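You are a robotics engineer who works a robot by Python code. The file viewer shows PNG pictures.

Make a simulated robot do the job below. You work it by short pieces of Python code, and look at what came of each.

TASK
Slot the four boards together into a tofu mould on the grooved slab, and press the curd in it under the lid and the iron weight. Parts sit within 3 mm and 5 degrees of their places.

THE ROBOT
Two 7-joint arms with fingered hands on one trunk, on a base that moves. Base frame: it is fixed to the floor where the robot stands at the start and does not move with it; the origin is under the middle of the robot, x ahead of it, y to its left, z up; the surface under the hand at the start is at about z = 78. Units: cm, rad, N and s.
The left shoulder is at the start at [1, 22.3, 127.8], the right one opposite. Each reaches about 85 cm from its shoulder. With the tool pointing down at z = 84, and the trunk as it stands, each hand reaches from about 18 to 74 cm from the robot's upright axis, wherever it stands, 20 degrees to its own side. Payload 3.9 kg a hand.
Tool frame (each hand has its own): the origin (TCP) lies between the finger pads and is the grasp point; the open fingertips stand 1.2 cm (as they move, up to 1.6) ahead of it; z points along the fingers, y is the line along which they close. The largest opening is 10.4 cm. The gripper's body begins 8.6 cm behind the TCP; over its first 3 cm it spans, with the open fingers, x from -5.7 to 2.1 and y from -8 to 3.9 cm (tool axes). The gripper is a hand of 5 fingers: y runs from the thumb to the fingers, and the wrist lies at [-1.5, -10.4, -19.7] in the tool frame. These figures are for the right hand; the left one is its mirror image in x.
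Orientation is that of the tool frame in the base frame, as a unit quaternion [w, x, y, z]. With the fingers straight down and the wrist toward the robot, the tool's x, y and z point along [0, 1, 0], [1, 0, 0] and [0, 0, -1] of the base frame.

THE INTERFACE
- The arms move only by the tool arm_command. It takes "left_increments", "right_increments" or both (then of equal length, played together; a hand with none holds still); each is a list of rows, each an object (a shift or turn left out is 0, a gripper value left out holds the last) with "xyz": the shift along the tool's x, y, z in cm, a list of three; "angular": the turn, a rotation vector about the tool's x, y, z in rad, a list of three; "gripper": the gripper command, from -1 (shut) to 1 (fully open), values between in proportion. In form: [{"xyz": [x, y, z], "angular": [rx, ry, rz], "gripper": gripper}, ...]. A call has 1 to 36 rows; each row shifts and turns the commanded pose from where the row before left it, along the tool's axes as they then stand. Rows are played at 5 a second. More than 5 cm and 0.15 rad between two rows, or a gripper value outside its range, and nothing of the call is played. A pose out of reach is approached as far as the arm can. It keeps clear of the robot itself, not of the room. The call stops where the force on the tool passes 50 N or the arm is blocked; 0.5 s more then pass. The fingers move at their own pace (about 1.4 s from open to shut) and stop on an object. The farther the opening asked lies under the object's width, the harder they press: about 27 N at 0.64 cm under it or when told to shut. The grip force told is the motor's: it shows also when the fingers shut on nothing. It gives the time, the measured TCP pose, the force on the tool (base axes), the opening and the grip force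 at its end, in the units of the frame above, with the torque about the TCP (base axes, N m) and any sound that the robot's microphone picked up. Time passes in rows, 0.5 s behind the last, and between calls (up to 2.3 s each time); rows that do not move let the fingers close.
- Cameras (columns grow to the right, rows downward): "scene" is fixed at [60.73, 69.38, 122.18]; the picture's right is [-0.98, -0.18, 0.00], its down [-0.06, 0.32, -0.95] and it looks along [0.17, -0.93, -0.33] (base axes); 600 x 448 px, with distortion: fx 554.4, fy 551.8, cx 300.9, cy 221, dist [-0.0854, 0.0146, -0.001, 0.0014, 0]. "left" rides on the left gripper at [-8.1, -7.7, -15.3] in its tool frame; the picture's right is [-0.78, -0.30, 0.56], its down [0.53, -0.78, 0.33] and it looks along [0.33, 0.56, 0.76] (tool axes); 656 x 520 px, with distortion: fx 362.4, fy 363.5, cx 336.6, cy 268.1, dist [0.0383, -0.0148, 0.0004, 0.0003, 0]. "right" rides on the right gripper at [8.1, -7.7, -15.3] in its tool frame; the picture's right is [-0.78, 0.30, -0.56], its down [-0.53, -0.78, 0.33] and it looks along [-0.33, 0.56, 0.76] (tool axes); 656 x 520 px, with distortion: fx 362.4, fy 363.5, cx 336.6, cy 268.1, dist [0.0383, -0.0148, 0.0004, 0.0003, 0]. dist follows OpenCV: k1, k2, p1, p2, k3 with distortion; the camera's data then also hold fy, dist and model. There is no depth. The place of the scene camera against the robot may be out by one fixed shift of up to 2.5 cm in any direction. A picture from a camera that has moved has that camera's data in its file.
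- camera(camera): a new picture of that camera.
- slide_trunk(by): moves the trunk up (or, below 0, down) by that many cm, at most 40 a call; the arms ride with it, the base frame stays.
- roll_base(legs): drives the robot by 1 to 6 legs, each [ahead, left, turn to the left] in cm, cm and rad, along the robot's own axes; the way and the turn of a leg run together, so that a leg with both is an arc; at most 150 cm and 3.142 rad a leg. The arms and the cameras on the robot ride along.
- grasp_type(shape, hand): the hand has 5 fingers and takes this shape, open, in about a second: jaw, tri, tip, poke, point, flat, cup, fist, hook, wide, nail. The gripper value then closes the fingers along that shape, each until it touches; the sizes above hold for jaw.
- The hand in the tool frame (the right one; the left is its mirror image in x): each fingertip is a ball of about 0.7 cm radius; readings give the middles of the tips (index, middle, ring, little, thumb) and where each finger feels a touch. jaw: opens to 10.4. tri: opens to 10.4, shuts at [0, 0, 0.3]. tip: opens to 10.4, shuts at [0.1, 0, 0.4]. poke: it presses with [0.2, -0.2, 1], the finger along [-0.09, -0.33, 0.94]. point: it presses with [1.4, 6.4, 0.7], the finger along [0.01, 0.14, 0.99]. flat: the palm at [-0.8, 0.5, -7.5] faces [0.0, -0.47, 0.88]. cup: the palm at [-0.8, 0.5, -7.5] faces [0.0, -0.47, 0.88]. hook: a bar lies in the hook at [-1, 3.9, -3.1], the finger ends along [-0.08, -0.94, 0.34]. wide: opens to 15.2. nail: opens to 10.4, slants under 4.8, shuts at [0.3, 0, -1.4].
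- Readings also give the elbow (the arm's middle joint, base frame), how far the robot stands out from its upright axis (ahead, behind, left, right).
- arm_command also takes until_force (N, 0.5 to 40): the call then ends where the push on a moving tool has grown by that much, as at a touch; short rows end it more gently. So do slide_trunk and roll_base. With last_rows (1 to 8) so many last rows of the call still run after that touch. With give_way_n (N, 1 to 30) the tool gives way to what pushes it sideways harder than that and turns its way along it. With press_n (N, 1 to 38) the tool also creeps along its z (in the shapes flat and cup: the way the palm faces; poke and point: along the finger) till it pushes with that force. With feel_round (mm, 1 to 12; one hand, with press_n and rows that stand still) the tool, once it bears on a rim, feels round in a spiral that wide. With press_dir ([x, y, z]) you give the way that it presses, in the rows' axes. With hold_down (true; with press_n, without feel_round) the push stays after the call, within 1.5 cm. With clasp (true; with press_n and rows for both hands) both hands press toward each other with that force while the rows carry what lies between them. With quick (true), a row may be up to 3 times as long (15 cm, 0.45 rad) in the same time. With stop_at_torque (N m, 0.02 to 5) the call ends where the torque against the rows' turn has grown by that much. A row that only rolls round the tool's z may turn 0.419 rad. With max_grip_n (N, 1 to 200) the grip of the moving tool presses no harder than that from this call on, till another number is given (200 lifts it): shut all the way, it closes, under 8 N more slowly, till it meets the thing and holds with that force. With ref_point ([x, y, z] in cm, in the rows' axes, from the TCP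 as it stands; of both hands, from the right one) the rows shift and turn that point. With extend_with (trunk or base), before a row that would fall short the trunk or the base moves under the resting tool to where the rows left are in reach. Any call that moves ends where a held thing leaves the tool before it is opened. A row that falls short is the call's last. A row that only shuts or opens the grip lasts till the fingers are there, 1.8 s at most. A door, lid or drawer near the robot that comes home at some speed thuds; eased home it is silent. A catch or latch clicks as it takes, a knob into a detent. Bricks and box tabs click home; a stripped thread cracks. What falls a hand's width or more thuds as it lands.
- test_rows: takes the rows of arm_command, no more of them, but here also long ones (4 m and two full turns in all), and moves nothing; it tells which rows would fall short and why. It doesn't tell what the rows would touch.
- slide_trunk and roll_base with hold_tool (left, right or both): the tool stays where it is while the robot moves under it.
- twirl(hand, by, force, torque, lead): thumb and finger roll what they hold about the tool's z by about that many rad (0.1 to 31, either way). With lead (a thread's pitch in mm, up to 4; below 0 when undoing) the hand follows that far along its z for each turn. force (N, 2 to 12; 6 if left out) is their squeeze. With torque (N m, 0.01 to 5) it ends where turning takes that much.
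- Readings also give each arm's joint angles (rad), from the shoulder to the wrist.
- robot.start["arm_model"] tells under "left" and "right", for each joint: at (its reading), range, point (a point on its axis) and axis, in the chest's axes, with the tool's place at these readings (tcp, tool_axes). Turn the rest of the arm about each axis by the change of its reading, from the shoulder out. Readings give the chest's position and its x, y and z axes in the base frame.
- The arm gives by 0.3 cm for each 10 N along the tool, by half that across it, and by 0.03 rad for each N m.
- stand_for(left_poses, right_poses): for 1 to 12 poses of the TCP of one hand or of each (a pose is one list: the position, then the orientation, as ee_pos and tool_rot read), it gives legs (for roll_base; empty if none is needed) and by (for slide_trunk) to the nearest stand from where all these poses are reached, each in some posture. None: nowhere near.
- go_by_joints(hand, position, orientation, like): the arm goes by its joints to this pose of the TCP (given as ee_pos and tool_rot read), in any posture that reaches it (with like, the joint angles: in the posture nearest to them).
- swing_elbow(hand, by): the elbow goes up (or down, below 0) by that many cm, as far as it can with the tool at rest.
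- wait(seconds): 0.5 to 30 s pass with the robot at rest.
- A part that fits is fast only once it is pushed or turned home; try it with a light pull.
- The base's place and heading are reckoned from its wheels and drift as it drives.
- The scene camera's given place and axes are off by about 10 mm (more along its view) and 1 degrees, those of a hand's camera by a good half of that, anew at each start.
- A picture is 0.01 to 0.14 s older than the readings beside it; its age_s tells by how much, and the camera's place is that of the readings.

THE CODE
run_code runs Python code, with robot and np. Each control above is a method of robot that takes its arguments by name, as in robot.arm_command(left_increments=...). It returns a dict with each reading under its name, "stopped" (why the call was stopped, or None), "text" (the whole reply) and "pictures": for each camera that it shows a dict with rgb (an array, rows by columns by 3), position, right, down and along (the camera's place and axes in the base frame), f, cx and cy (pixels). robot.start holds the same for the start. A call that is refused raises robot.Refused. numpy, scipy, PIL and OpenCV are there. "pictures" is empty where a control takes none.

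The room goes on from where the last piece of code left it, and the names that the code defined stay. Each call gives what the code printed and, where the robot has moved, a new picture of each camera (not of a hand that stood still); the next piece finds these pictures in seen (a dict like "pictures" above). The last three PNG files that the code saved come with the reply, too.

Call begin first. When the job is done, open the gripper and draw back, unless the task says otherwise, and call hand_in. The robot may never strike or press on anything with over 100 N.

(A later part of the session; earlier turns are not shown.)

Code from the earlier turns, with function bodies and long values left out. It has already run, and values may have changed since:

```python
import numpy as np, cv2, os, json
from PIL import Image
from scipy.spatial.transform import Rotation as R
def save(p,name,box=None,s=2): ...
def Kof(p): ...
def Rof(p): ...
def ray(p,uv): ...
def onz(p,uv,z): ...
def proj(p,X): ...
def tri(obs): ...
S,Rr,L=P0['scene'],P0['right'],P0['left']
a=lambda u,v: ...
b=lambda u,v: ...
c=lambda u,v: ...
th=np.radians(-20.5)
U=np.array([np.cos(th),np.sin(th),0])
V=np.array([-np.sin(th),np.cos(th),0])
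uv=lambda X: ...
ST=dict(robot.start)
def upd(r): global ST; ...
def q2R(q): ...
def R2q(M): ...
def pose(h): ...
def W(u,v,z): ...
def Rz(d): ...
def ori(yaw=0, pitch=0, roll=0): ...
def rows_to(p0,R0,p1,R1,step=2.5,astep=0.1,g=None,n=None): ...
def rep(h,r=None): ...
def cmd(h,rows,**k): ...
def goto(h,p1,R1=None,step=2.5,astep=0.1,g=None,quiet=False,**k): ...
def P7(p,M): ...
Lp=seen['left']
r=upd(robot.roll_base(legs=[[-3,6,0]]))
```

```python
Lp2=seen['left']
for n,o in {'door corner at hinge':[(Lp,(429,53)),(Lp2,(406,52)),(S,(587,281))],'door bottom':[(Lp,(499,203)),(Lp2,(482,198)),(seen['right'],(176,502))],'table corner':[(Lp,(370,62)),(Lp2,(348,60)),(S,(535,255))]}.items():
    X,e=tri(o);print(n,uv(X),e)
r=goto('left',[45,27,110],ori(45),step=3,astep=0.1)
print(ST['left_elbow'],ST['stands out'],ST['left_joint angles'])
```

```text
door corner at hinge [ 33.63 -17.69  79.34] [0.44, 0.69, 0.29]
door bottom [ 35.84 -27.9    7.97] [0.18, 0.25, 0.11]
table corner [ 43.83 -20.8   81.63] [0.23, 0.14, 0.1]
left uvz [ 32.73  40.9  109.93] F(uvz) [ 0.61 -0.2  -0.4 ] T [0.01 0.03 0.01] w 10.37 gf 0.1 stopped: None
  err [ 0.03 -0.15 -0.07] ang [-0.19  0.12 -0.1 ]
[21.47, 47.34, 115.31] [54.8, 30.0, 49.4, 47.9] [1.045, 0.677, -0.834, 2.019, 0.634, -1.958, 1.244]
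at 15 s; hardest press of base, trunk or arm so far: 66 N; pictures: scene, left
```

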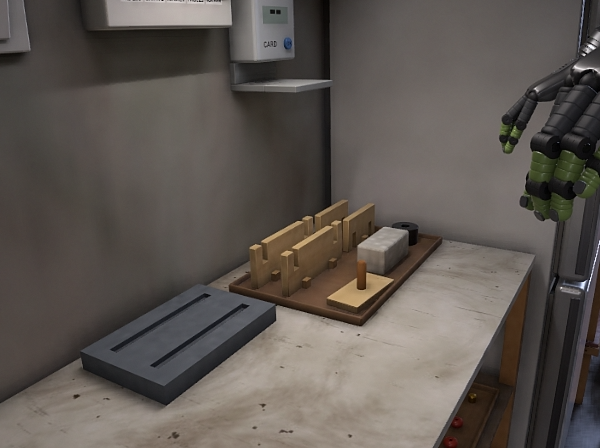

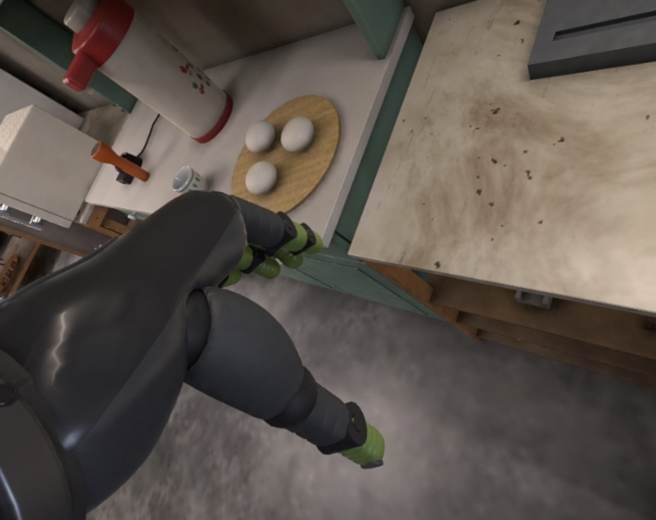

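```python
def base(): 
    x,y,h=ST['robot x, y, heading']; return np.array([x,y,0.]),h
def drive(u,v,hd=None,**k):
    p,h=base(); d=W(u,v,0)-p; c_,s_=np.cos(h),np.sin(h)
    legs=[[float(c_*d[0]+s_*d[1]),float(-s_*d[0]+c_*d[1]),0.]]
    if hd is not None: legs.append([0,0,float(th+np.radians(hd)-h)])
    r=upd(robot.roll_base(legs=legs,**k)); p,h=base()
    print('base',uv(p),np.degrees(h-th),r['stopped'],[l for l in r['text'].split('\n') if 'leant' in l]); return r
def body():
    print('elbows L',uv(np.array(ST['left_elbow'])),'R',uv(np.array(ST['right_elbow'])),'chest',uv(np.array(ST['chest position'])),np.array(ST['chest axes'])[0],'trunk',ST['trunk travel left (down, up)'],'out',ST['stands out'])
r=drive(-4,20)
r=drive(2,22,0)
body();rep('left');rep('right')
```

```text
base [-3.86 20.43  0.  ] 20.614591559026167 None []
base [ 2.22 21.42  0.  ] -0.24107218373579994 None []
elbows L [ 26.27  63.37 115.4 ] R [ 14.68 -18.57 103.41] chest [ -1.07  21.85 127.68] [ 0.93 -0.36 -0.  ] trunk [-39.1, 0.1] out [54.8, 30.0, 49.4, 47.9]
left uvz [ 49.75  42.67 109.96] F(uvz) [-0.34 -0.23 -0.2 ] T [ 0.   -0.03 -0.03] w 10.37 gf 0.1 stopped: None
right uvz [ 43.02  -3.99 104.03] F(uvz) [-0.16 -0.7  -0.2 ] T [ 0.02 -0.02  0.04] w 10.38 gf 0.0 stopped: None
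at 19 s; hardest press of base, trunk or arm so far: 66 N; pictures: scene, right, left
```

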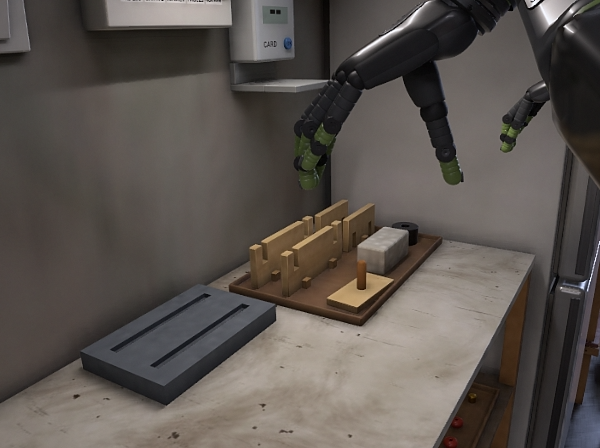

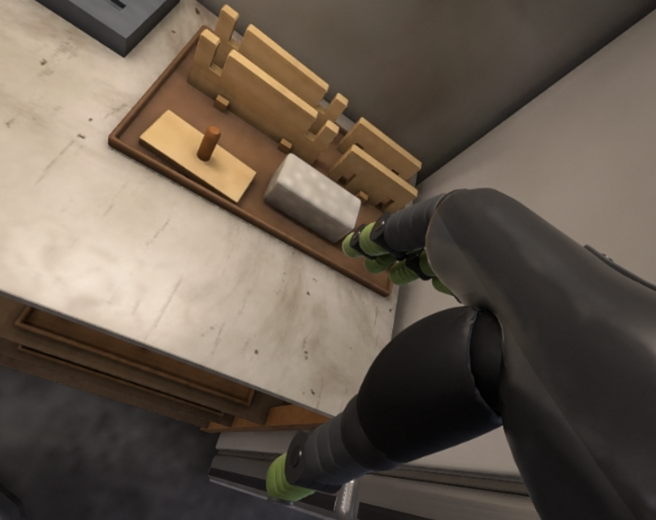

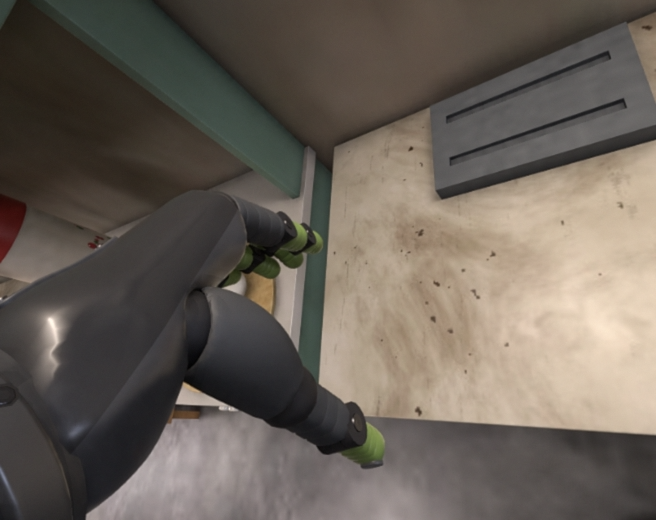

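```python
r=goto('right',W(55,2,104),ori(10),step=2,astep=0.08);body()
r=goto('left',W(55,42,108),ori(-20),step=2,astep=0.1);body()
r=upd(robot.slide_trunk(by=-10,hold_tool='both'));print(r['stopped']);body();rep('left');rep('right')
print(ST['left_joint angles'],ST['right_joint angles'])
```

```text
right uvz [ 55.01   2.   104.03] F(uvz) [-0.3   0.53 -0.1 ] T [0. 0. 0.] w 10.38 gf 0.1 stopped: None
  err [0.01 0.   0.03] ang [-0.32  0.03 -0.05]
elbows L [ 26.27  63.37 115.4 ] R [ 23.53 -13.92 106.05] chest [ -1.02  21.87 127.68] [ 0.93 -0.36 -0.  ] trunk [-39.1, 0.1] out [61.2, 30.0, 49.4, 42.8]
left uvz [ 55.12  42.06 108.16] F(uvz) [0.71 0.37 0.6 ] T [ 0.03 -0.01  0.01] w 10.37 gf 0.0 stopped: None
  err [0.12 0.06 0.16] ang [-0.1  -0.05  0.04]
elbows L [ 24.88  65.85 116.81] R [ 23.41 -13.99 106.65] chest [ -1.08  21.77 127.81] [ 0.93 -0.36 -0.  ] trunk [-39.1, 0.1] out [61.2, 29.9, 52.5, 42.8]
None
elbows L [ 28.03  65.18 110.9 ] R [ 28.78 -13.14 101.05] chest [  0.03  21.91 117.85] [ 0.93 -0.36 -0.04] trunk [-29.1, 10.1] out [61.2, 37.1, 51.7, 41.9]
left uvz [ 55.06  42.13 107.97] F(uvz) [-0.11  0.28  0.4 ] T [-0.02 -0.02  0.  ] w 10.37 gf 0.0 stopped: None
right uvz [ 54.94   1.96 104.17] F(uvz) [-0.43 -0.27 -0.6 ] T [-0.   -0.02 -0.02] w 10.38 gf 0.1 stopped: None
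[1.272, 0.749, -0.761, 1.775, 1.101, -1.593, 0.436] [0.96, 0.408, -0.361, 1.834, 0.609, -1.881, 0.346]
at 26 s; hardest press of base, trunk or arm so far: 66 N; pictures: scene, right, left
```

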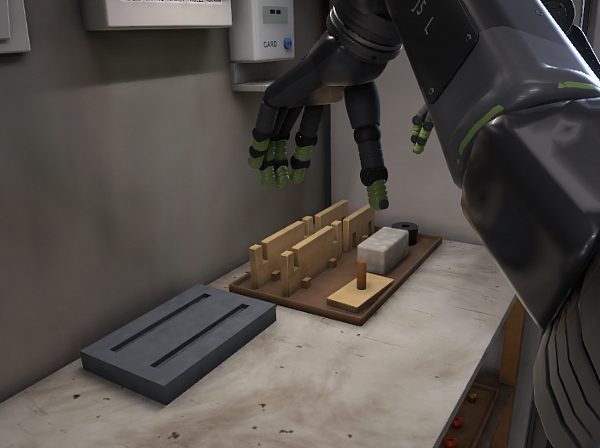

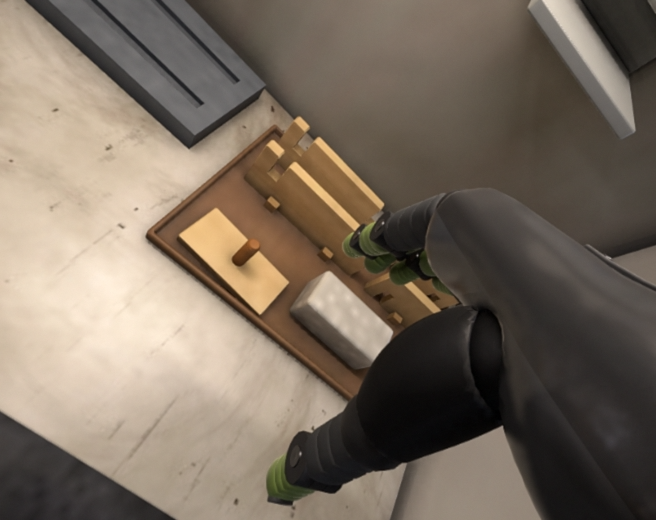

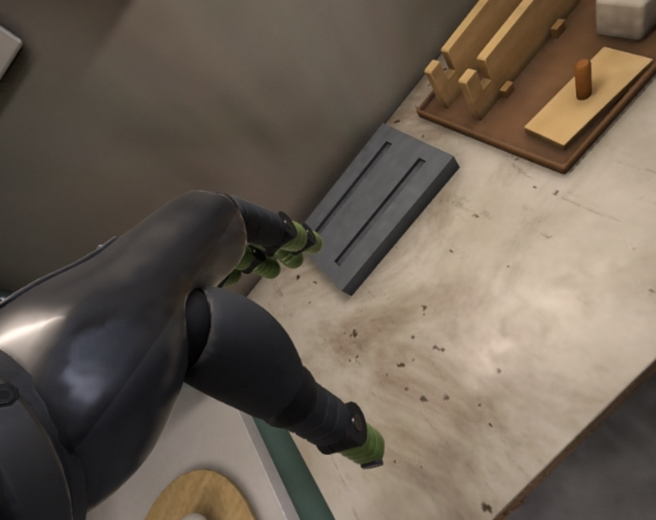

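```python
from scipy.optimize import least_squares
AM=robot.start['arm_model']
def fk(h,q):
    m=AM[h];Rm=np.eye(3);t=np.zeros(3);pts=[]
    for i in range(7):
        a_=np.array(m['axis'][i]);a_=a_/np.linalg.norm(a_);p=np.array(m['point'][i])
        pts.append(Rm@p+t)
        Ri=R.from_rotvec(a_*(q[i]-m['at'][i])).as_matrix()
        t=Rm@(p-Ri@p)+t;Rm=Rm@Ri
    return Rm@np.array(m['tcp'])+t,Rm@np.array(m['tool_axes']).T,np.array(pts)
def chest(): return np.array(ST['chest position']),np.array(ST['chest axes']).T
for h in('left','right'):
    p,M,pts=fk(h,ST[h+'_joint angles']);cp,cR=chest();print(cR@p+cp-pose(h)[0],cR@pts[3]+cp-ST[h+'_elbow'])
def ik(h,p,M,cp,cR,q0,wq=0.02):
    pl=cR.T@(p-cp);Ml=cR.T@M;rg=np.array(AM[h]['range']);q0=np.clip(q0,rg[:,0]+.03,rg[:,1]-.03)
    def f(q):
        a_,b_,_=fk(h,q);return np.r_[a_-pl,30*R.from_matrix(b_@Ml.T).as_rotvec(),wq*(q-q0)]
    s=least_squares(f,q0,bounds=(rg[:,0]+.02,rg[:,1]-.02));_,_,pts=fk(h,s.x)
    return s.x,np.linalg.norm(s.fun[:6]),(cR@pts.T).T+cp
def chest_at(u,v,hd,z=113,bow=0.05,off=-1.5):
    Rh=Rz(np.degrees(th)+hd);return W(u,v,z)+Rh@np.array([off,0,0]),Rh@R.from_euler('y',bow).as_matrix()
poses={'farL':(W(85.2,4.5,85),ori()),'farL up':(W(85.2,4.5,97),ori()),'farG':(W(87.2,33.7,87),ori()),'farG up':(W(87.2,33.7,97),ori()),'short':(W(85.2,-14,85),ori()),'wt':(W(70,-19.6,81.5),ori()),'sp1':(W(84,40.7,87),ori(90)),'sp1 up':(W(84,40.7,97),ori(90)),'sp2':(W(84,26.7,87),ori(90))}
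for st in [(12,30,30),(12,30,45),(12,36,30),(12,25,45)]:
    cp,cR=chest_at(*st);print(st)
    for n,(p,M) in poses.items():
        q,e,pts=ik('right',p,M,cp,cR,np.array(ST['right_joint angles']));print('  ',n,round(e,2),q,'elbow',uv(pts[3]))
```

```text
[-0.01  0.13  0.17] [0.21 0.16 0.  ]
[0.03 0.32 0.06] [ 0.27  0.19 -0.05]
(12, 30, 30)
   farL 0.0 [ 0.51  0.81  0.16  1.38  0.52 -1.37  0.24] elbow [47.18 -2.95 93.66]
   farL up 0.0 [ 0.77  0.9   0.08  1.41  0.57 -1.62  0.23] elbow [50.9  -2.91 98.99]
   farG 0.0 [ 1.03  0.4  -0.43  1.1   0.22 -1.43  0.65] elbow [53.94 14.57 97.4 ]
   farG up 0.0 [ 1.2   0.41 -0.43  1.11  0.26 -1.6   0.6 ] elbow [ 55.97  15.54 102.28]
   short 0.0 [ 0.45  0.98  0.45  1.    0.72 -1.24 -0.23] elbow [46.37 -7.76 97.44]
   wt 0.0 [ 0.04  0.66  1.14  1.49  0.62 -1.51 -0.47] elbow [36.51 -6.39 88.14]
   sp1 0.22 [ 1.46  0.24 -0.24  0.13  0.9  -1.35 -1.34] elbow [ 56.37  21.41 109.68]
   sp1 up 0.07 [ 1.62  0.24 -0.22  0.13  0.84 -1.49 -1.25] elbow [ 56.47  21.44 114.86]
   sp2 0.0 [ 1.15  0.53 -0.15  0.67  1.01 -1.63 -1.28] elbow [ 56.03  11.11 101.88]
(12, 30, 45)
   farL 0.0 [ 0.19  0.71  0.84  1.55  0.39 -1.52  0.01] elbow [48.6   3.43 89.42]
   farL up 0.0 [ 0.43  0.87  0.79  1.57  0.37 -1.8  -0.01] elbow [53.92  3.91 94.74]
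   farG 0.0 [ 0.72  0.7  -0.14  1.42  0.27 -1.55  0.69] elbow [56.38 13.43 94.43]
   farG up 0.0 [ 0.94  0.73 -0.18  1.43  0.31 -1.75  0.63] elbow [59.12 15.   99.08]
   short 0.0 [ 0.11  0.91  1.23  1.1   0.51 -1.4  -0.45] elbow [49.77 -1.86 94.33]
   wt 0.0 [-0.23  0.61  1.62  1.48  0.68 -1.55 -0.58] elbow [38.7  -3.46 88.1 ]
   sp1 0.0 [ 0.98  0.63 -0.08  0.92  1.03 -1.58 -1.02] elbow [58.86 18.23 98.7 ]
   sp1 up 0.0 [ 1.17  0.65 -0.11  0.93  1.01 -1.74 -0.92] elbow [ 60.6   19.26 103.41]
   sp2 0.0 [ 0.74  0.82  0.18  1.05  1.13 -1.72 -1.14] elbow [57.49  9.81 97.13]
(12, 36, 30)
   farL 0.0 [ 0.45  0.85  0.29  1.31  0.58 -1.34  0.09] elbow [46.4   1.38 94.15]
   farL up 0.0 [ 0.71  0.96  0.2   1.34  0.61 -1.58  0.1 ] elbow [49.88  1.   99.53]
   farG 0.0 [ 0.94  0.51 -0.34  1.22  0.28 -1.45  0.58] elbow [53.29 16.22 96.12]
   farG up 0.0 [ 1.12  0.53 -0.35  1.23  0.31 -1.63  0.54] elbow [ 55.67  17.25 100.9 ]
   short 0.0 [ 0.55  1.09  0.37  0.72  0.85 -1.15 -0.42] elbow [ 47.3   -3.2  101.07]
   wt 0.0 [ 0.04  0.77  1.22  1.26  0.66 -1.46 -0.62] elbow [37.75 -2.82 90.79]
   sp1 0.0 [ 1.26  0.38 -0.2   0.52  0.94 -1.53 -1.25] elbow [ 56.39  22.32 103.92]
   sp1 up 0.0 [ 1.41  0.39 -0.22  0.55  0.93 -1.67 -1.14] elbow [ 57.33  22.54 108.62]
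   sp2 0.0 [ 1.12  0.62 -0.11  0.68  1.04 -1.69 -1.35] elbow [ 55.71  13.83 101.71]
(12, 25, 45)
   farL 0.0 [ 0.22  0.7   0.7   1.6   0.36 -1.53  0.14] elbow [48.97 -0.6  89.22]
   farL up 0.0 [ 0.46  0.85  0.65  1.63  0.38 -1.81  0.13] elbow [54.28 -0.13 94.61]
   farG 0.0 [ 0.84  0.62 -0.25  1.32  0.22 -1.54  0.74] elbow [57.07 12.17 95.34]
   farG up 0.0 [ 1.04  0.65 -0.28  1.33  0.26 -1.73  0.67] elbow [ 59.43  13.75 100.05]
   short 0.0 [ 0.14  0.83  1.14  1.27  0.48 -1.45 -0.32] elbow [49.17 -5.12 92.22]
   wt 0.0 [-0.17  0.52  1.53  1.66  0.63 -1.59 -0.48] elbow [38.   -6.05 86.16]
   sp1 0.0 [ 1.09  0.55 -0.15  0.79  0.97 -1.51 -1.01] elbow [ 59.06  16.92 100.28]
   sp1 up 0.0 [ 1.26  0.56 -0.17  0.81  0.96 -1.67 -0.92] elbow [ 60.48  17.78 105.03]
   sp2 0.0 [ 0.82  0.76  0.08  1.04  1.1  -1.67 -1.08] elbow [58.05  7.48 97.34]
at 26 s; hardest press of base, trunk or arm so far: 66 N; pictures: none, as the robot has not moved
```

```python
r=goto('right',W(64,12,104),ori(15),step=2,astep=0.08);body()
r=goto('left',W(52,44,108),ori(-15),step=2,astep=0.1);body()
r=drive(7,33,None,hold_tool='both');body()
r=upd(robot.roll_base(legs=[[0,0,0.35]],hold_tool='both'));print(r['stopped']);body();rep('left');rep('right')
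print(ST['left_joint angles'],ST['right_joint angles'],uv(base()[0]),np.degrees(base()[1]-th))
```

```text
right uvz [ 63.87  12.03 104.03] F(uvz) [ 0.22 -0.02 -0.7 ] T [ 0.02 -0.03  0.03] w 10.38 gf 0.1 stopped: None
  err [-0.13  0.03  0.03] ang [ 0.16 -0.01 -0.01]
elbows L [ 28.11  65.07 110.88] R [ 33.74  -6.1  106.2 ] chest [  0.1   21.78 117.58] [ 0.93 -0.36 -0.04] trunk [-29.1, 10.1] out [70.1, 37.2, 51.7, 35.4]
left uvz [ 52.    43.83 108.18] F(uvz) [-0.51  0.23  0.3 ] T [-0.02  0.02 -0.01] w 10.37 gf 0.0 stopped: None
  err [ 0.   -0.17  0.18] ang [ 0.1   0.05 -0.5 ]
elbows L [ 26.38  67.29 110.92] R [ 33.74  -6.1  106.2 ] chest [  0.08  21.8  117.58] [ 0.93 -0.36 -0.04] trunk [-29.1, 10.1] out [70.1, 37.2, 53.7, 35.4]
base [ 6.41 33.26  0.  ] -0.24107218373579994 None []
elbows L [ 36.31  71.98 110.59] R [ 34.28  -3.62 103.44] chest [  4.91  33.07 117.65] [ 0.93 -0.36 -0.04] trunk [-29.1, 10.1] out [65.4, 37.2, 46.5, 44.2]
None
elbows L [ 29.42  69.95 111.87] R [ 38.22  -6.27 102.57] chest [  4.96  32.29 117.54] [ 1.   -0.01 -0.04] trunk [-29.1, 10.1] out [54.5, 37.2, 33.3, 55.5]
left uvz [ 51.88  43.65 108.11] F(uvz) [0.5  0.08 0.7 ] T [-0.03  0.01  0.02] w 10.37 gf 0.1 stopped: None
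right uvz [ 64.13  11.84 103.98] F(uvz) [ 0.73  0.06 -1.  ] T [ 0.02  0.02 -0.04] w 10.38 gf 0.0 stopped: None
[1.396, 0.19, -0.974, 1.765, 0.969, -1.684, 0.695] [0.698, 0.887, -0.031, 1.936, 0.874, -1.803, 0.363] [ 6.36 32.89  0.  ] 19.697859086816848
at 37 s; hardest press of base, trunk or arm so far: 66 N; pictures: scene, right, left
```

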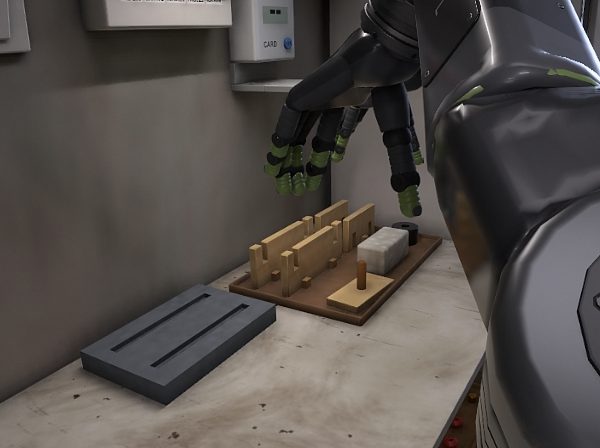

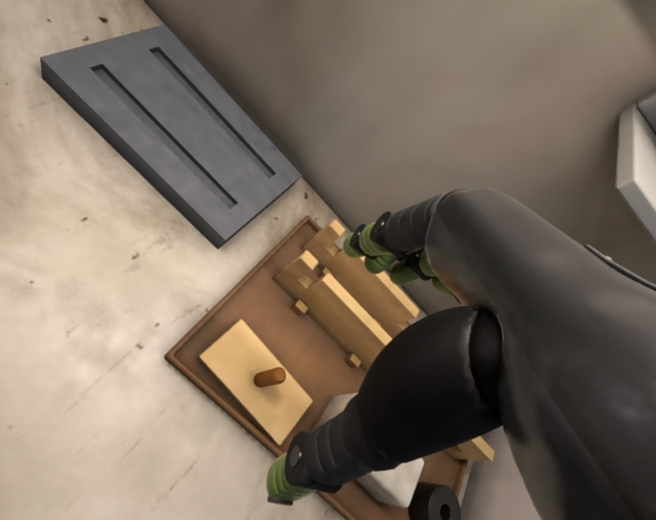

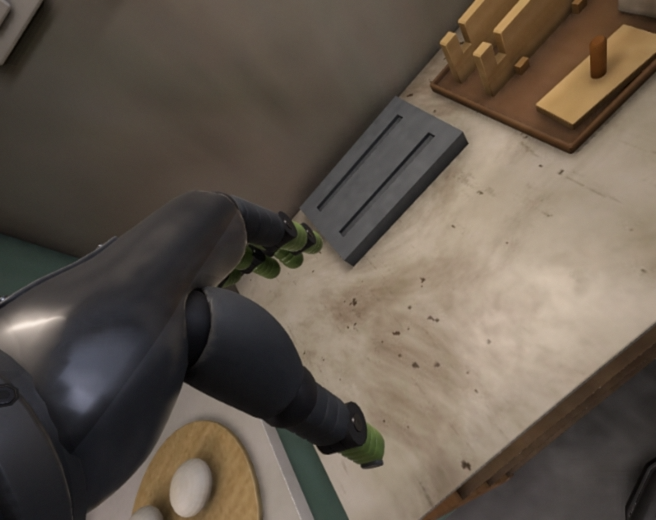

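```python
for q in [(430,513),(655,322)]: print(uv(onz(seen['left'],q,78.5)))
r=goto('right',W(70,18,104),ori(15),step=2,astep=0.08);body()
r=upd(robot.roll_base(legs=[[0,0,0.35]],hold_tool='both'));print(r['stopped']);body()
r=drive(11.5,33,None,hold_tool='both');body();rep('left');rep('right')
print(ST['left_joint angles'],ST['right_joint angles'],uv(base()[0]),np.degrees(base()[1]-th))
```

```text
[46.07 57.36 78.5 ]
[46.32 27.59 78.5 ]
right uvz [ 69.91  18.09 104.09] F(uvz) [ 0.41  0.05 -0.4 ] T [-0.02 -0.01 -0.04] w 10.38 gf 0.0 stopped: None
  err [-0.09  0.09  0.09] ang [0.   0.   0.39]
elbows L [ 29.41  69.91 111.9 ] R [ 42.51  -0.78 104.29] chest [  4.98  32.34 117.59] [ 1.   -0.01 -0.04] trunk [-29.1, 10.1] out [62.2, 37.2, 33.4, 52.0]
None
elbows L [ 22.83  66.17 113.57] R [ 44.73  -1.68 103.  ] chest [  5.21  31.75 117.68] [ 0.94  0.34 -0.04] trunk [-29.1, 10.0] out [49.4, 37.3, 28.3, 59.3]
base [10.9  33.29  0.  ] 40.324339711526484 None []
elbows L [ 25.89  68.11 112.28] R [ 47.76  -1.89 101.14] chest [  9.75  31.63 117.56] [ 0.94  0.34 -0.04] trunk [-29.1, 10.0] out [45.9, 37.3, 28.0, 58.1]
left uvz [ 52.    43.77 108.08] F(uvz) [-0.46  0.36  0.4 ] T [ 0.02  0.01 -0.01] w 10.37 gf 0.0 stopped: None
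right uvz [ 69.82  18.49 104.04] F(uvz) [-0.32 -0.01 -0.1 ] T [0.01 0.   0.02] w 10.38 gf 0.1 stopped: None
[1.41, -0.103, -1.037, 1.674, 1.0, -1.614, 0.59] [0.159, 1.009, 0.574, 2.149, 0.89, -1.895, 0.496] [10.9  33.29  0.  ] 40.324339711526484
at 44 s; hardest press of base, trunk or arm so far: 66 N; pictures: scene, right
```

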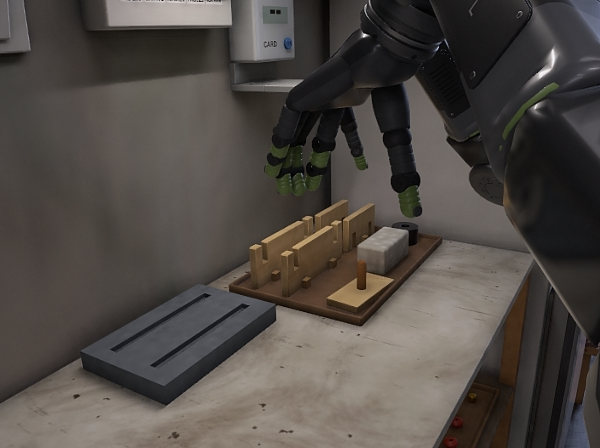

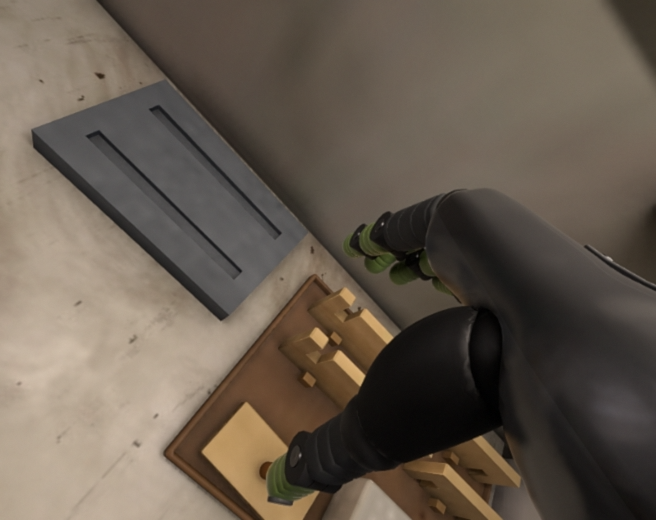

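```python
def onu(p,q,u):
    o,d=ray(p,q);return o+d*(u-o@U)/(d@U)
def onv(p,q,v):
    o,d=ray(p,q);return o+d*(v-o@V)/(d@V)
for n,q in [('box back',(87,30)),('shelf back',(232,90)),('reader back',(230,62)),('panel',(30,52))]:
    X=onu(S,q,95.5);print(n,uv(X))
    if n=='box back': print(' front',uv(onv(S,(107,28),X@V)),uv(onz(S,(232,26),X[2])))
    if n=='shelf back': print(' front',uv(onv(S,(296,92),X@V)),uv(onz(S,(332,84),X[2])))
    if n=='reader back': print(' front',uv(onv(S,(256,62),X@V)),uv(onz(S,(295,58),X[2])))
p0,R0=pose('right')
for n,(p,M) in poses.items():
    t=robot.test_rows(right_increments=rows_to(p0,R0,p,M,step=4,astep=0.14));print(n,t['text'][:300])
```

```text
box back [ 95.5   35.72 122.86]
 front [ 91.55  35.72 123.04] [ 67.64  40.65 122.86]
shelf back [ 95.5    5.02 112.26]
 front [ 81.95   5.02 112.57] [ 85.5  -14.77 112.26]
reader back [ 95.5    5.32 117.23]
 front [ 89.84   5.32 117.34] [ 93.54 -13.68 117.23]
panel [ 95.5   44.54 120.4 ]
farL every row is in reach
right fingertips at the last pose, as now bent (base frame): [[87.1, -27.2, 84.8], [86.6, -28.8, 84.7], [86.0, -30.4, 85.1], [85.3, -31.7, 87.0], [75.9, -23.7, 84.9]]
farL up every row is in reach
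right fingertips at the last pose, as now bent (base frame): [[87.1, -27.2, 96.8], [86.6, -28.8, 96.7], [86.0, -30.4, 97.1], [85.3, -31.7, 99.0], [75.9, -23.6, 96.9]]
farG every row is in reach
right fingertips at the last pose, as now bent (base frame): [[99.2, -0.6, 86.7], [98.7, -2.2, 86.6], [98.1, -3.8, 87.0], [97.4, -5.1, 88.9], [88.0, 3.0, 86.8]]
farG up every row is in reach
right fingertips at the last pose, as now bent (base frame): [[99.2, -0.6, 96.7], [98.7, -2.2, 96.6], [98.1, -3.8, 97.0], [97.4, -5.1, 98.9], [88.0, 3.0, 96.8]]
short every row is in reach
right fingertips at the last pose, as now bent (base frame): [[80.6, -44.5, 84.8], [80.1, -46.2, 84.7], [79.5, -47.8, 85.1], [78.8, -49.1, 87.0], [69.4, -41.0, 84.9]]
wt every row is in reach
right fingertips at the last pose, as now bent (base frame): [[64.3, -44.4, 81.3], [63.8, -46.0, 81.2], [63.2, -47.6, 81.6], [62.5, -49.0, 83.5], [53.2, -40.9, 81.4]]
sp1 every row is in reach
right fingertips at the last pose, as now bent (base frame): [[94.5, 14.2, 86.7], [96.2, 13.7, 86.6], [97.7, 13.1, 87.0], [99.1, 12.4, 88.9], [91.0, 3.1, 86.8]]
sp1 up every row is in reach
right fingertips at the last pose, as now bent (base frame): [[94.5, 14.2, 96.7], [96.2, 13.7, 96.6], [97.7, 13.1, 97.0], [99.1, 12.4, 98.9], [91.0, 3.1, 96.8]]
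sp2 every row is in reach
right fingertips at the last pose, as now bent (base frame): [[89.6, 1.1, 86.7], [91.3, 0.6, 86.6], [92.8, 0.0, 87.0], [94.2, -0.7, 88.9], [86.1, -10.1, 86.8]]
at 44 s; hardest press of base, trunk or arm so far: 66 N; pictures: scene
```

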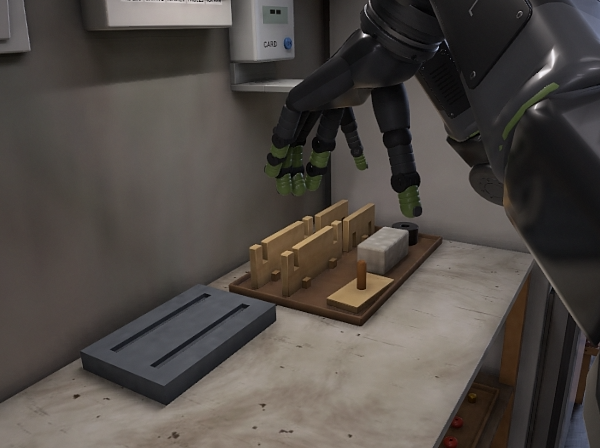

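```python
VW={}
def snap(name,h='right',wait=False):
    r=upd(robot.camera(camera=h)); p=r['pictures'][h]; p=dict(p)
    if h!='scene': p['tp'],p['tR']=pose(h)
    p['cam']=h; VW[name]=p; Image.fromarray(p['rgb']).save('v_'+name+'.bmp'); return p
r=upd(robot.wait(seconds=0.5));print(r.keys())
snap('r0');snap('l0','left')
for n,(X,M) in {'r1':(W(77,22,95),ori(0)),'r2':(W(80,24,93),ori(45)),'r3':(W(79,28,96),ori(90))}.items():
    goto('right',X,M,step=2,astep=0.1);body();upd(robot.wait(seconds=0.5));snap(n)
for n,f in zip(['r1','r2','r3'],'abc'): save(VW[n],f+'.png',None,2)
```

```text
dict_keys(['stopped', 'text', 'time', 'left_ee_pos', 'left_tool_rot', 'left_force', 'left_mean force', 'left_ft_torque', 'left_grip_width', 'left_grip_force', 'left_shape', 'left_fingertips', 'left_joint angles', 'left_elbow', 'right_ee_pos', 'right_tool_rot', 'right_force', 'right_mean force', 'right_ft_torque', 'right_grip_width', 'right_grip_force', 'right_shape', 'right_fingertips', 'right_joint angles', 'right_elbow', 'trunk travel left (down, up)', 'robot x, y, heading', 'stands out', 'chest position', 'chest axes', 'hardest press of base, trunk or arm so far', 'stops so far', 'pictures'])
right uvz [77.11 22.03 94.87] F(uvz) [0.4  0.36 0.  ] T [ 0.01 -0.02 -0.03] w 10.38 gf 0.0 stopped: None
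  err [ 0.11  0.03 -0.13] ang [ 0.09  0.07 -0.28]
elbows L [ 25.89  68.11 112.28] R [ 49.55  -0.86 102.26] chest [  9.78  31.67 117.58] [ 0.94  0.34 -0.04] trunk [-29.1, 10.0] out [49.4, 37.2, 28.0, 59.1]
right uvz [79.96 24.   93.24] F(uvz) [ 0.6   0.12 -0.6 ] T [ 0.03 -0.05 -0.02] w 10.38 gf 0.1 stopped: None
  err [-0.04  0.    0.24] ang [-0.09 -0.35  0.41]
elbows L [ 25.77  68.05 112.31] R [ 50.07  -1.51 103.41] chest [  9.76  31.65 117.58] [ 0.94  0.34 -0.04] trunk [-29.1, 10.0] out [54.6, 37.2, 28.0, 59.7]
right uvz [79.23 27.92 95.81] F(uvz) [-0.4   0.49 -0.5 ] T [-0.   -0.02  0.03] w 10.38 gf 0.0 stopped: None
  err [ 0.23 -0.08 -0.19] ang [-0.05  0.36 -0.12]
elbows L [ 25.99  68.09 112.31] R [ 55.04   5.17 105.41] chest [  9.88  31.79 117.64] [ 0.94  0.34 -0.04] trunk [-29.1, 10.0] out [56.8, 37.2, 28.0, 62.3]
at 53 s; hardest press of base, trunk or arm so far: 66 N; pictures: scene, right, a.png, b.png, c.png
```

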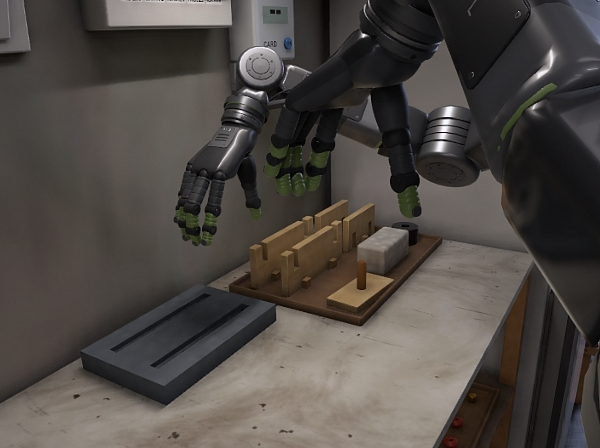

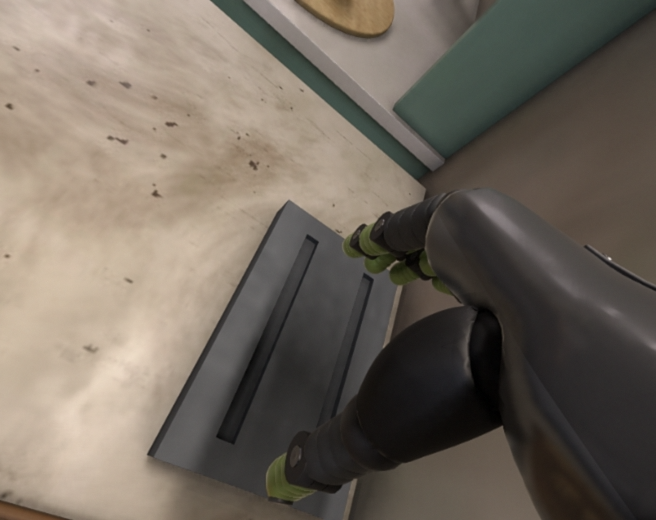

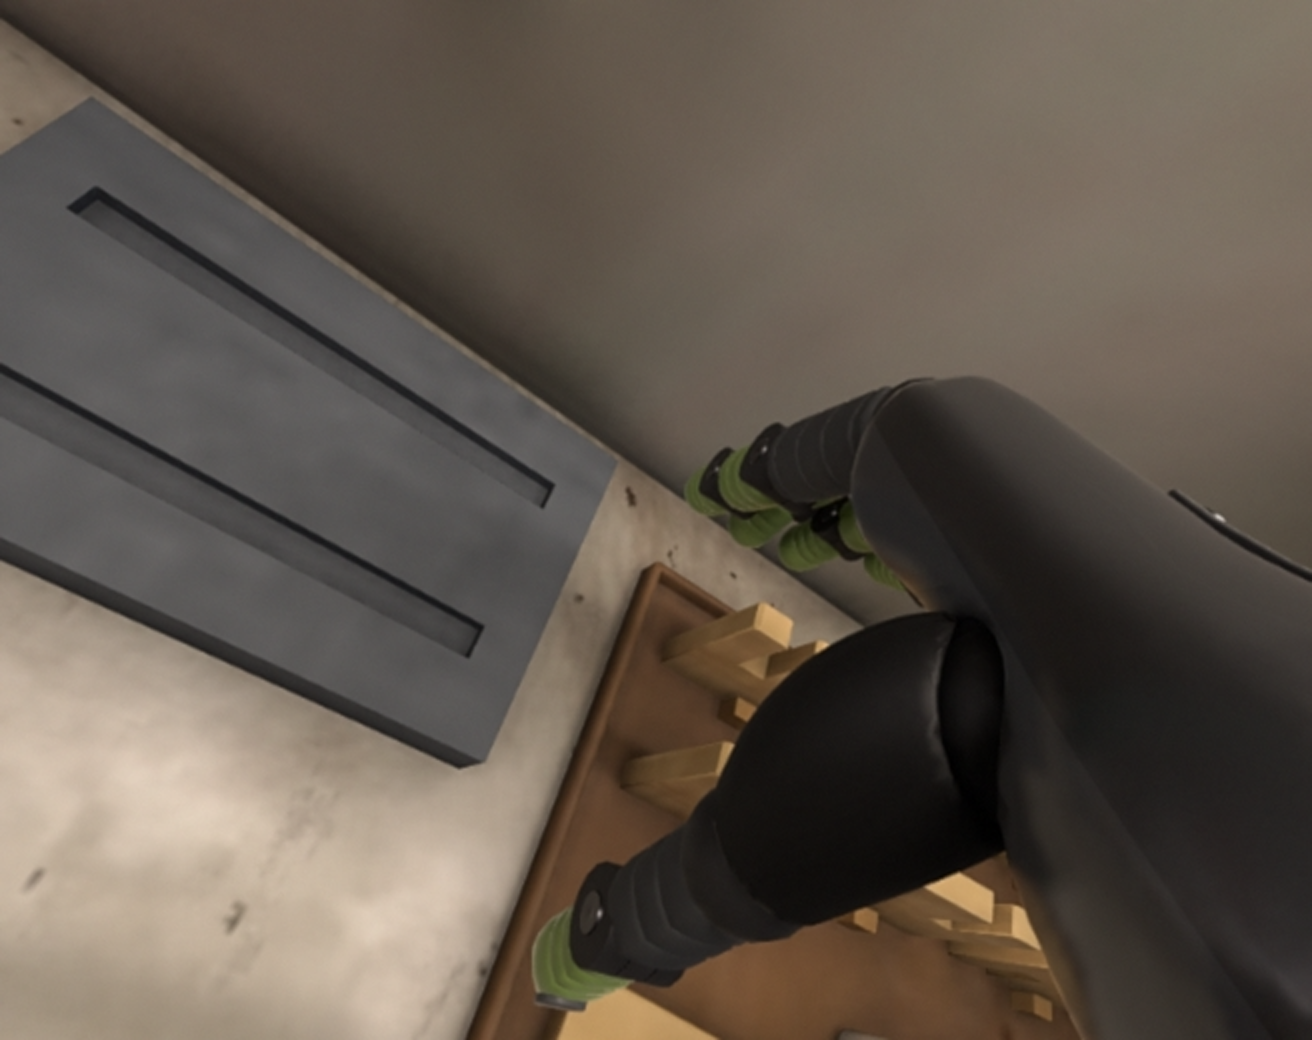

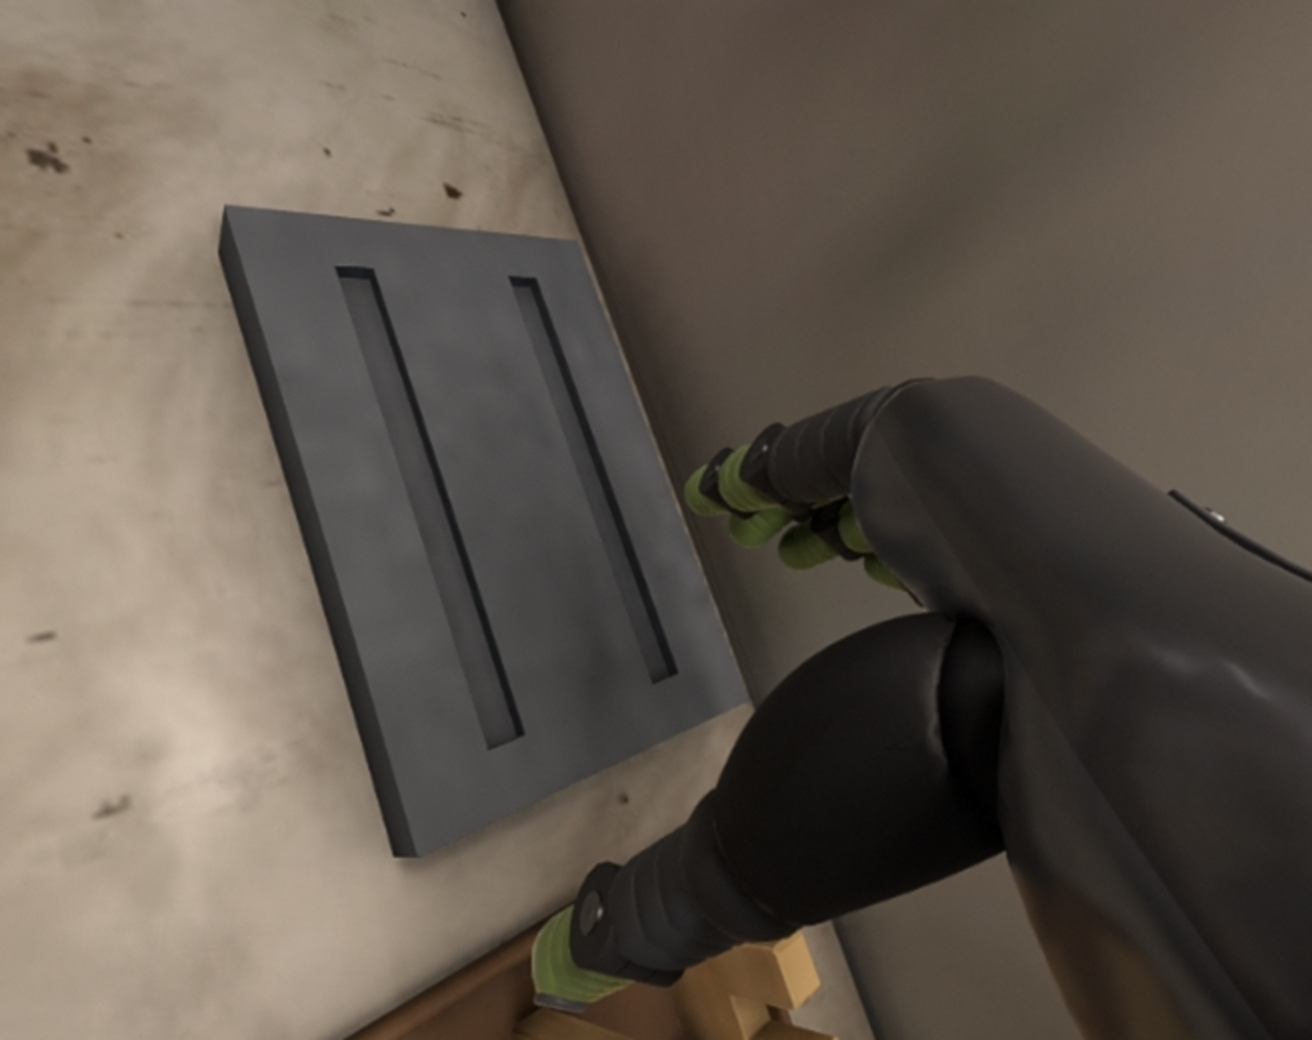

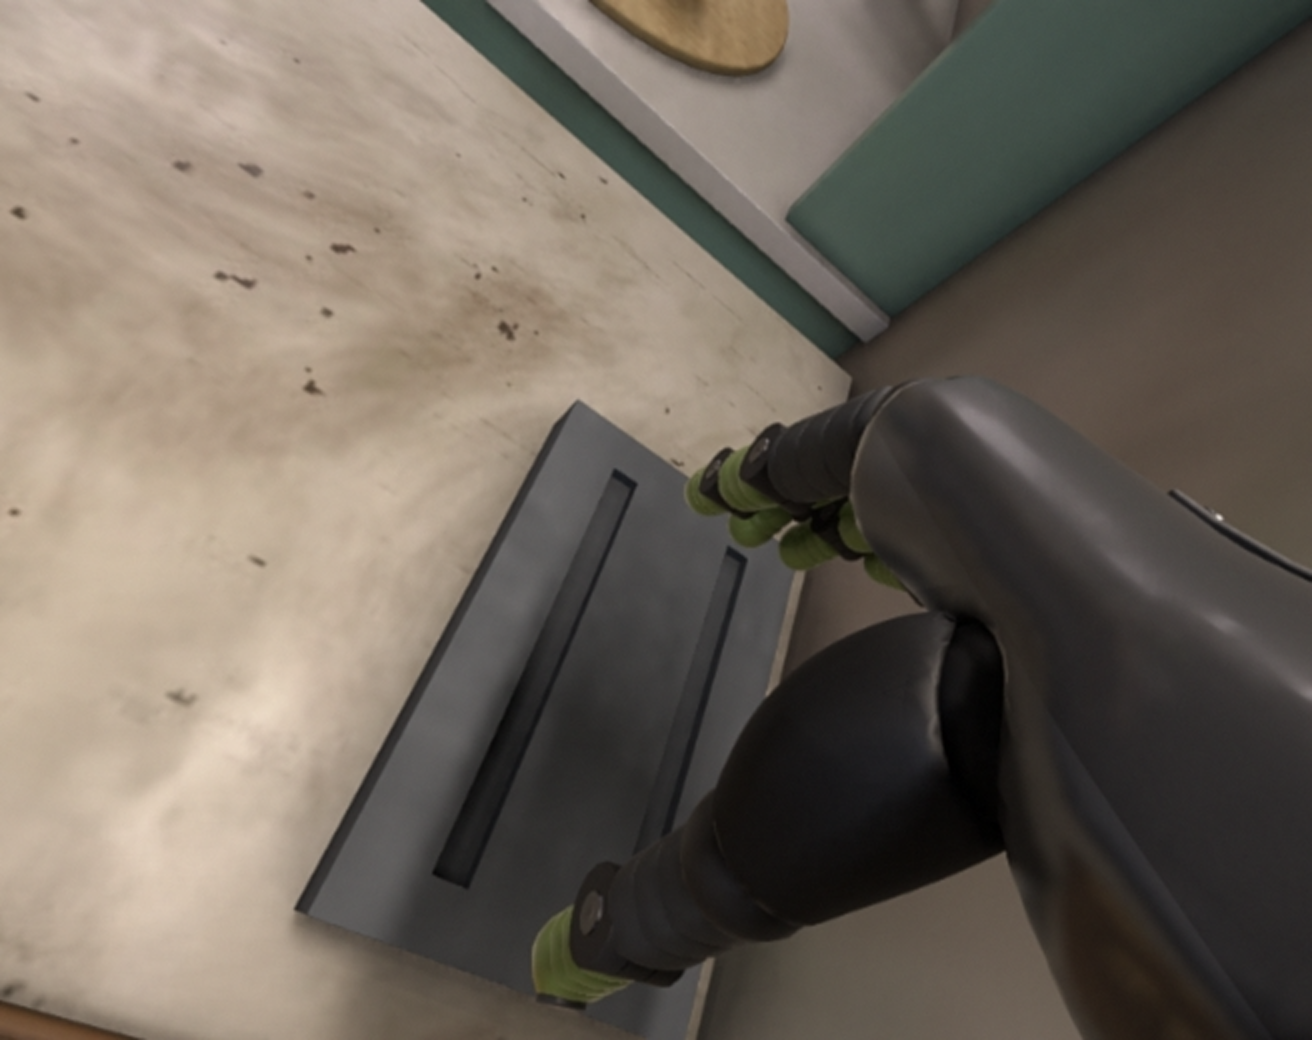

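```python
for n,(X,M) in {'r4':(W(78,36,95),ori(15)),'r5':(W(76,30,99),ori(0,15,0)),'r6':(W(70,14,97),ori(0)),'r7':(W(70,6,97),ori(0))}.items():
    r=goto('right',X,M,step=2,astep=0.1);body()
    if r['stopped']:break
    upd(robot.wait(seconds=0.5));snap(n)
for n,f in zip(['r4','r5','r6'],'abc'): save(VW[n],f+'.png',None,2)
```

```text
right uvz [77.99 35.93 95.  ] F(uvz) [ 0.78 -0.67 -0.5 ] T [0.01 0.   0.03] w 10.38 gf 0.0 stopped: None
  err [-0.01 -0.07  0.  ] ang [0.25 0.07 0.15]
elbows L [ 26.    68.28 112.36] R [ 54.     8.94 100.95] chest [  9.85  31.84 117.64] [ 0.94  0.34 -0.04] trunk [-29.1, 10.0] out [59.9, 37.2, 28.0, 54.1]
right uvz [76.13 29.98 98.97] F(uvz) [-0.19  0.78  0.1 ] T [0.02 0.01 0.  ] w 10.38 gf 0.1 stopped: None
  err [ 0.13 -0.02 -0.03] ang [-0.09 -0.6  -0.21]
elbows L [ 26.    68.28 112.36] R [ 51.55   3.35 100.98] chest [  9.86  31.7  117.73] [ 0.94  0.34 -0.04] trunk [-29.1, 10.0] out [53.7, 37.2, 28.0, 57.2]
right uvz [69.99 14.   97.13] F(uvz) [-0.34  0.62 -0.4 ] T [ 0.01  0.   -0.02] w 10.38 gf 0.1 stopped: None
  err [-0.01 -0.    0.13] ang [ 0.15  0.38 -0.18]
elbows L [ 25.93  68.43 112.34] R [42.76 -5.56 99.92] chest [  9.78  31.76 117.63] [ 0.94  0.34 -0.04] trunk [-29.1, 10.0] out [45.9, 37.2, 28.0, 60.6]
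right uvz [69.98  6.07 97.04] F(uvz) [ 0.58 -0.42  0.4 ] T [ 0.   -0.01 -0.01] w 10.38 gf 0.1 stopped: None
  err [-0.02  0.07  0.04] ang [-0.04  0.25 -0.12]
elbows L [ 25.93  68.43 112.34] R [38.53 -6.37 98.25] chest [  9.77  31.73 117.63] [ 0.94  0.34 -0.04] trunk [-29.1, 10.0] out [45.9, 37.3, 28.0, 66.6]
at 63 s; hardest press of base, trunk or arm so far: 66 N; pictures: scene, right, a.png, b.png, c.png
```

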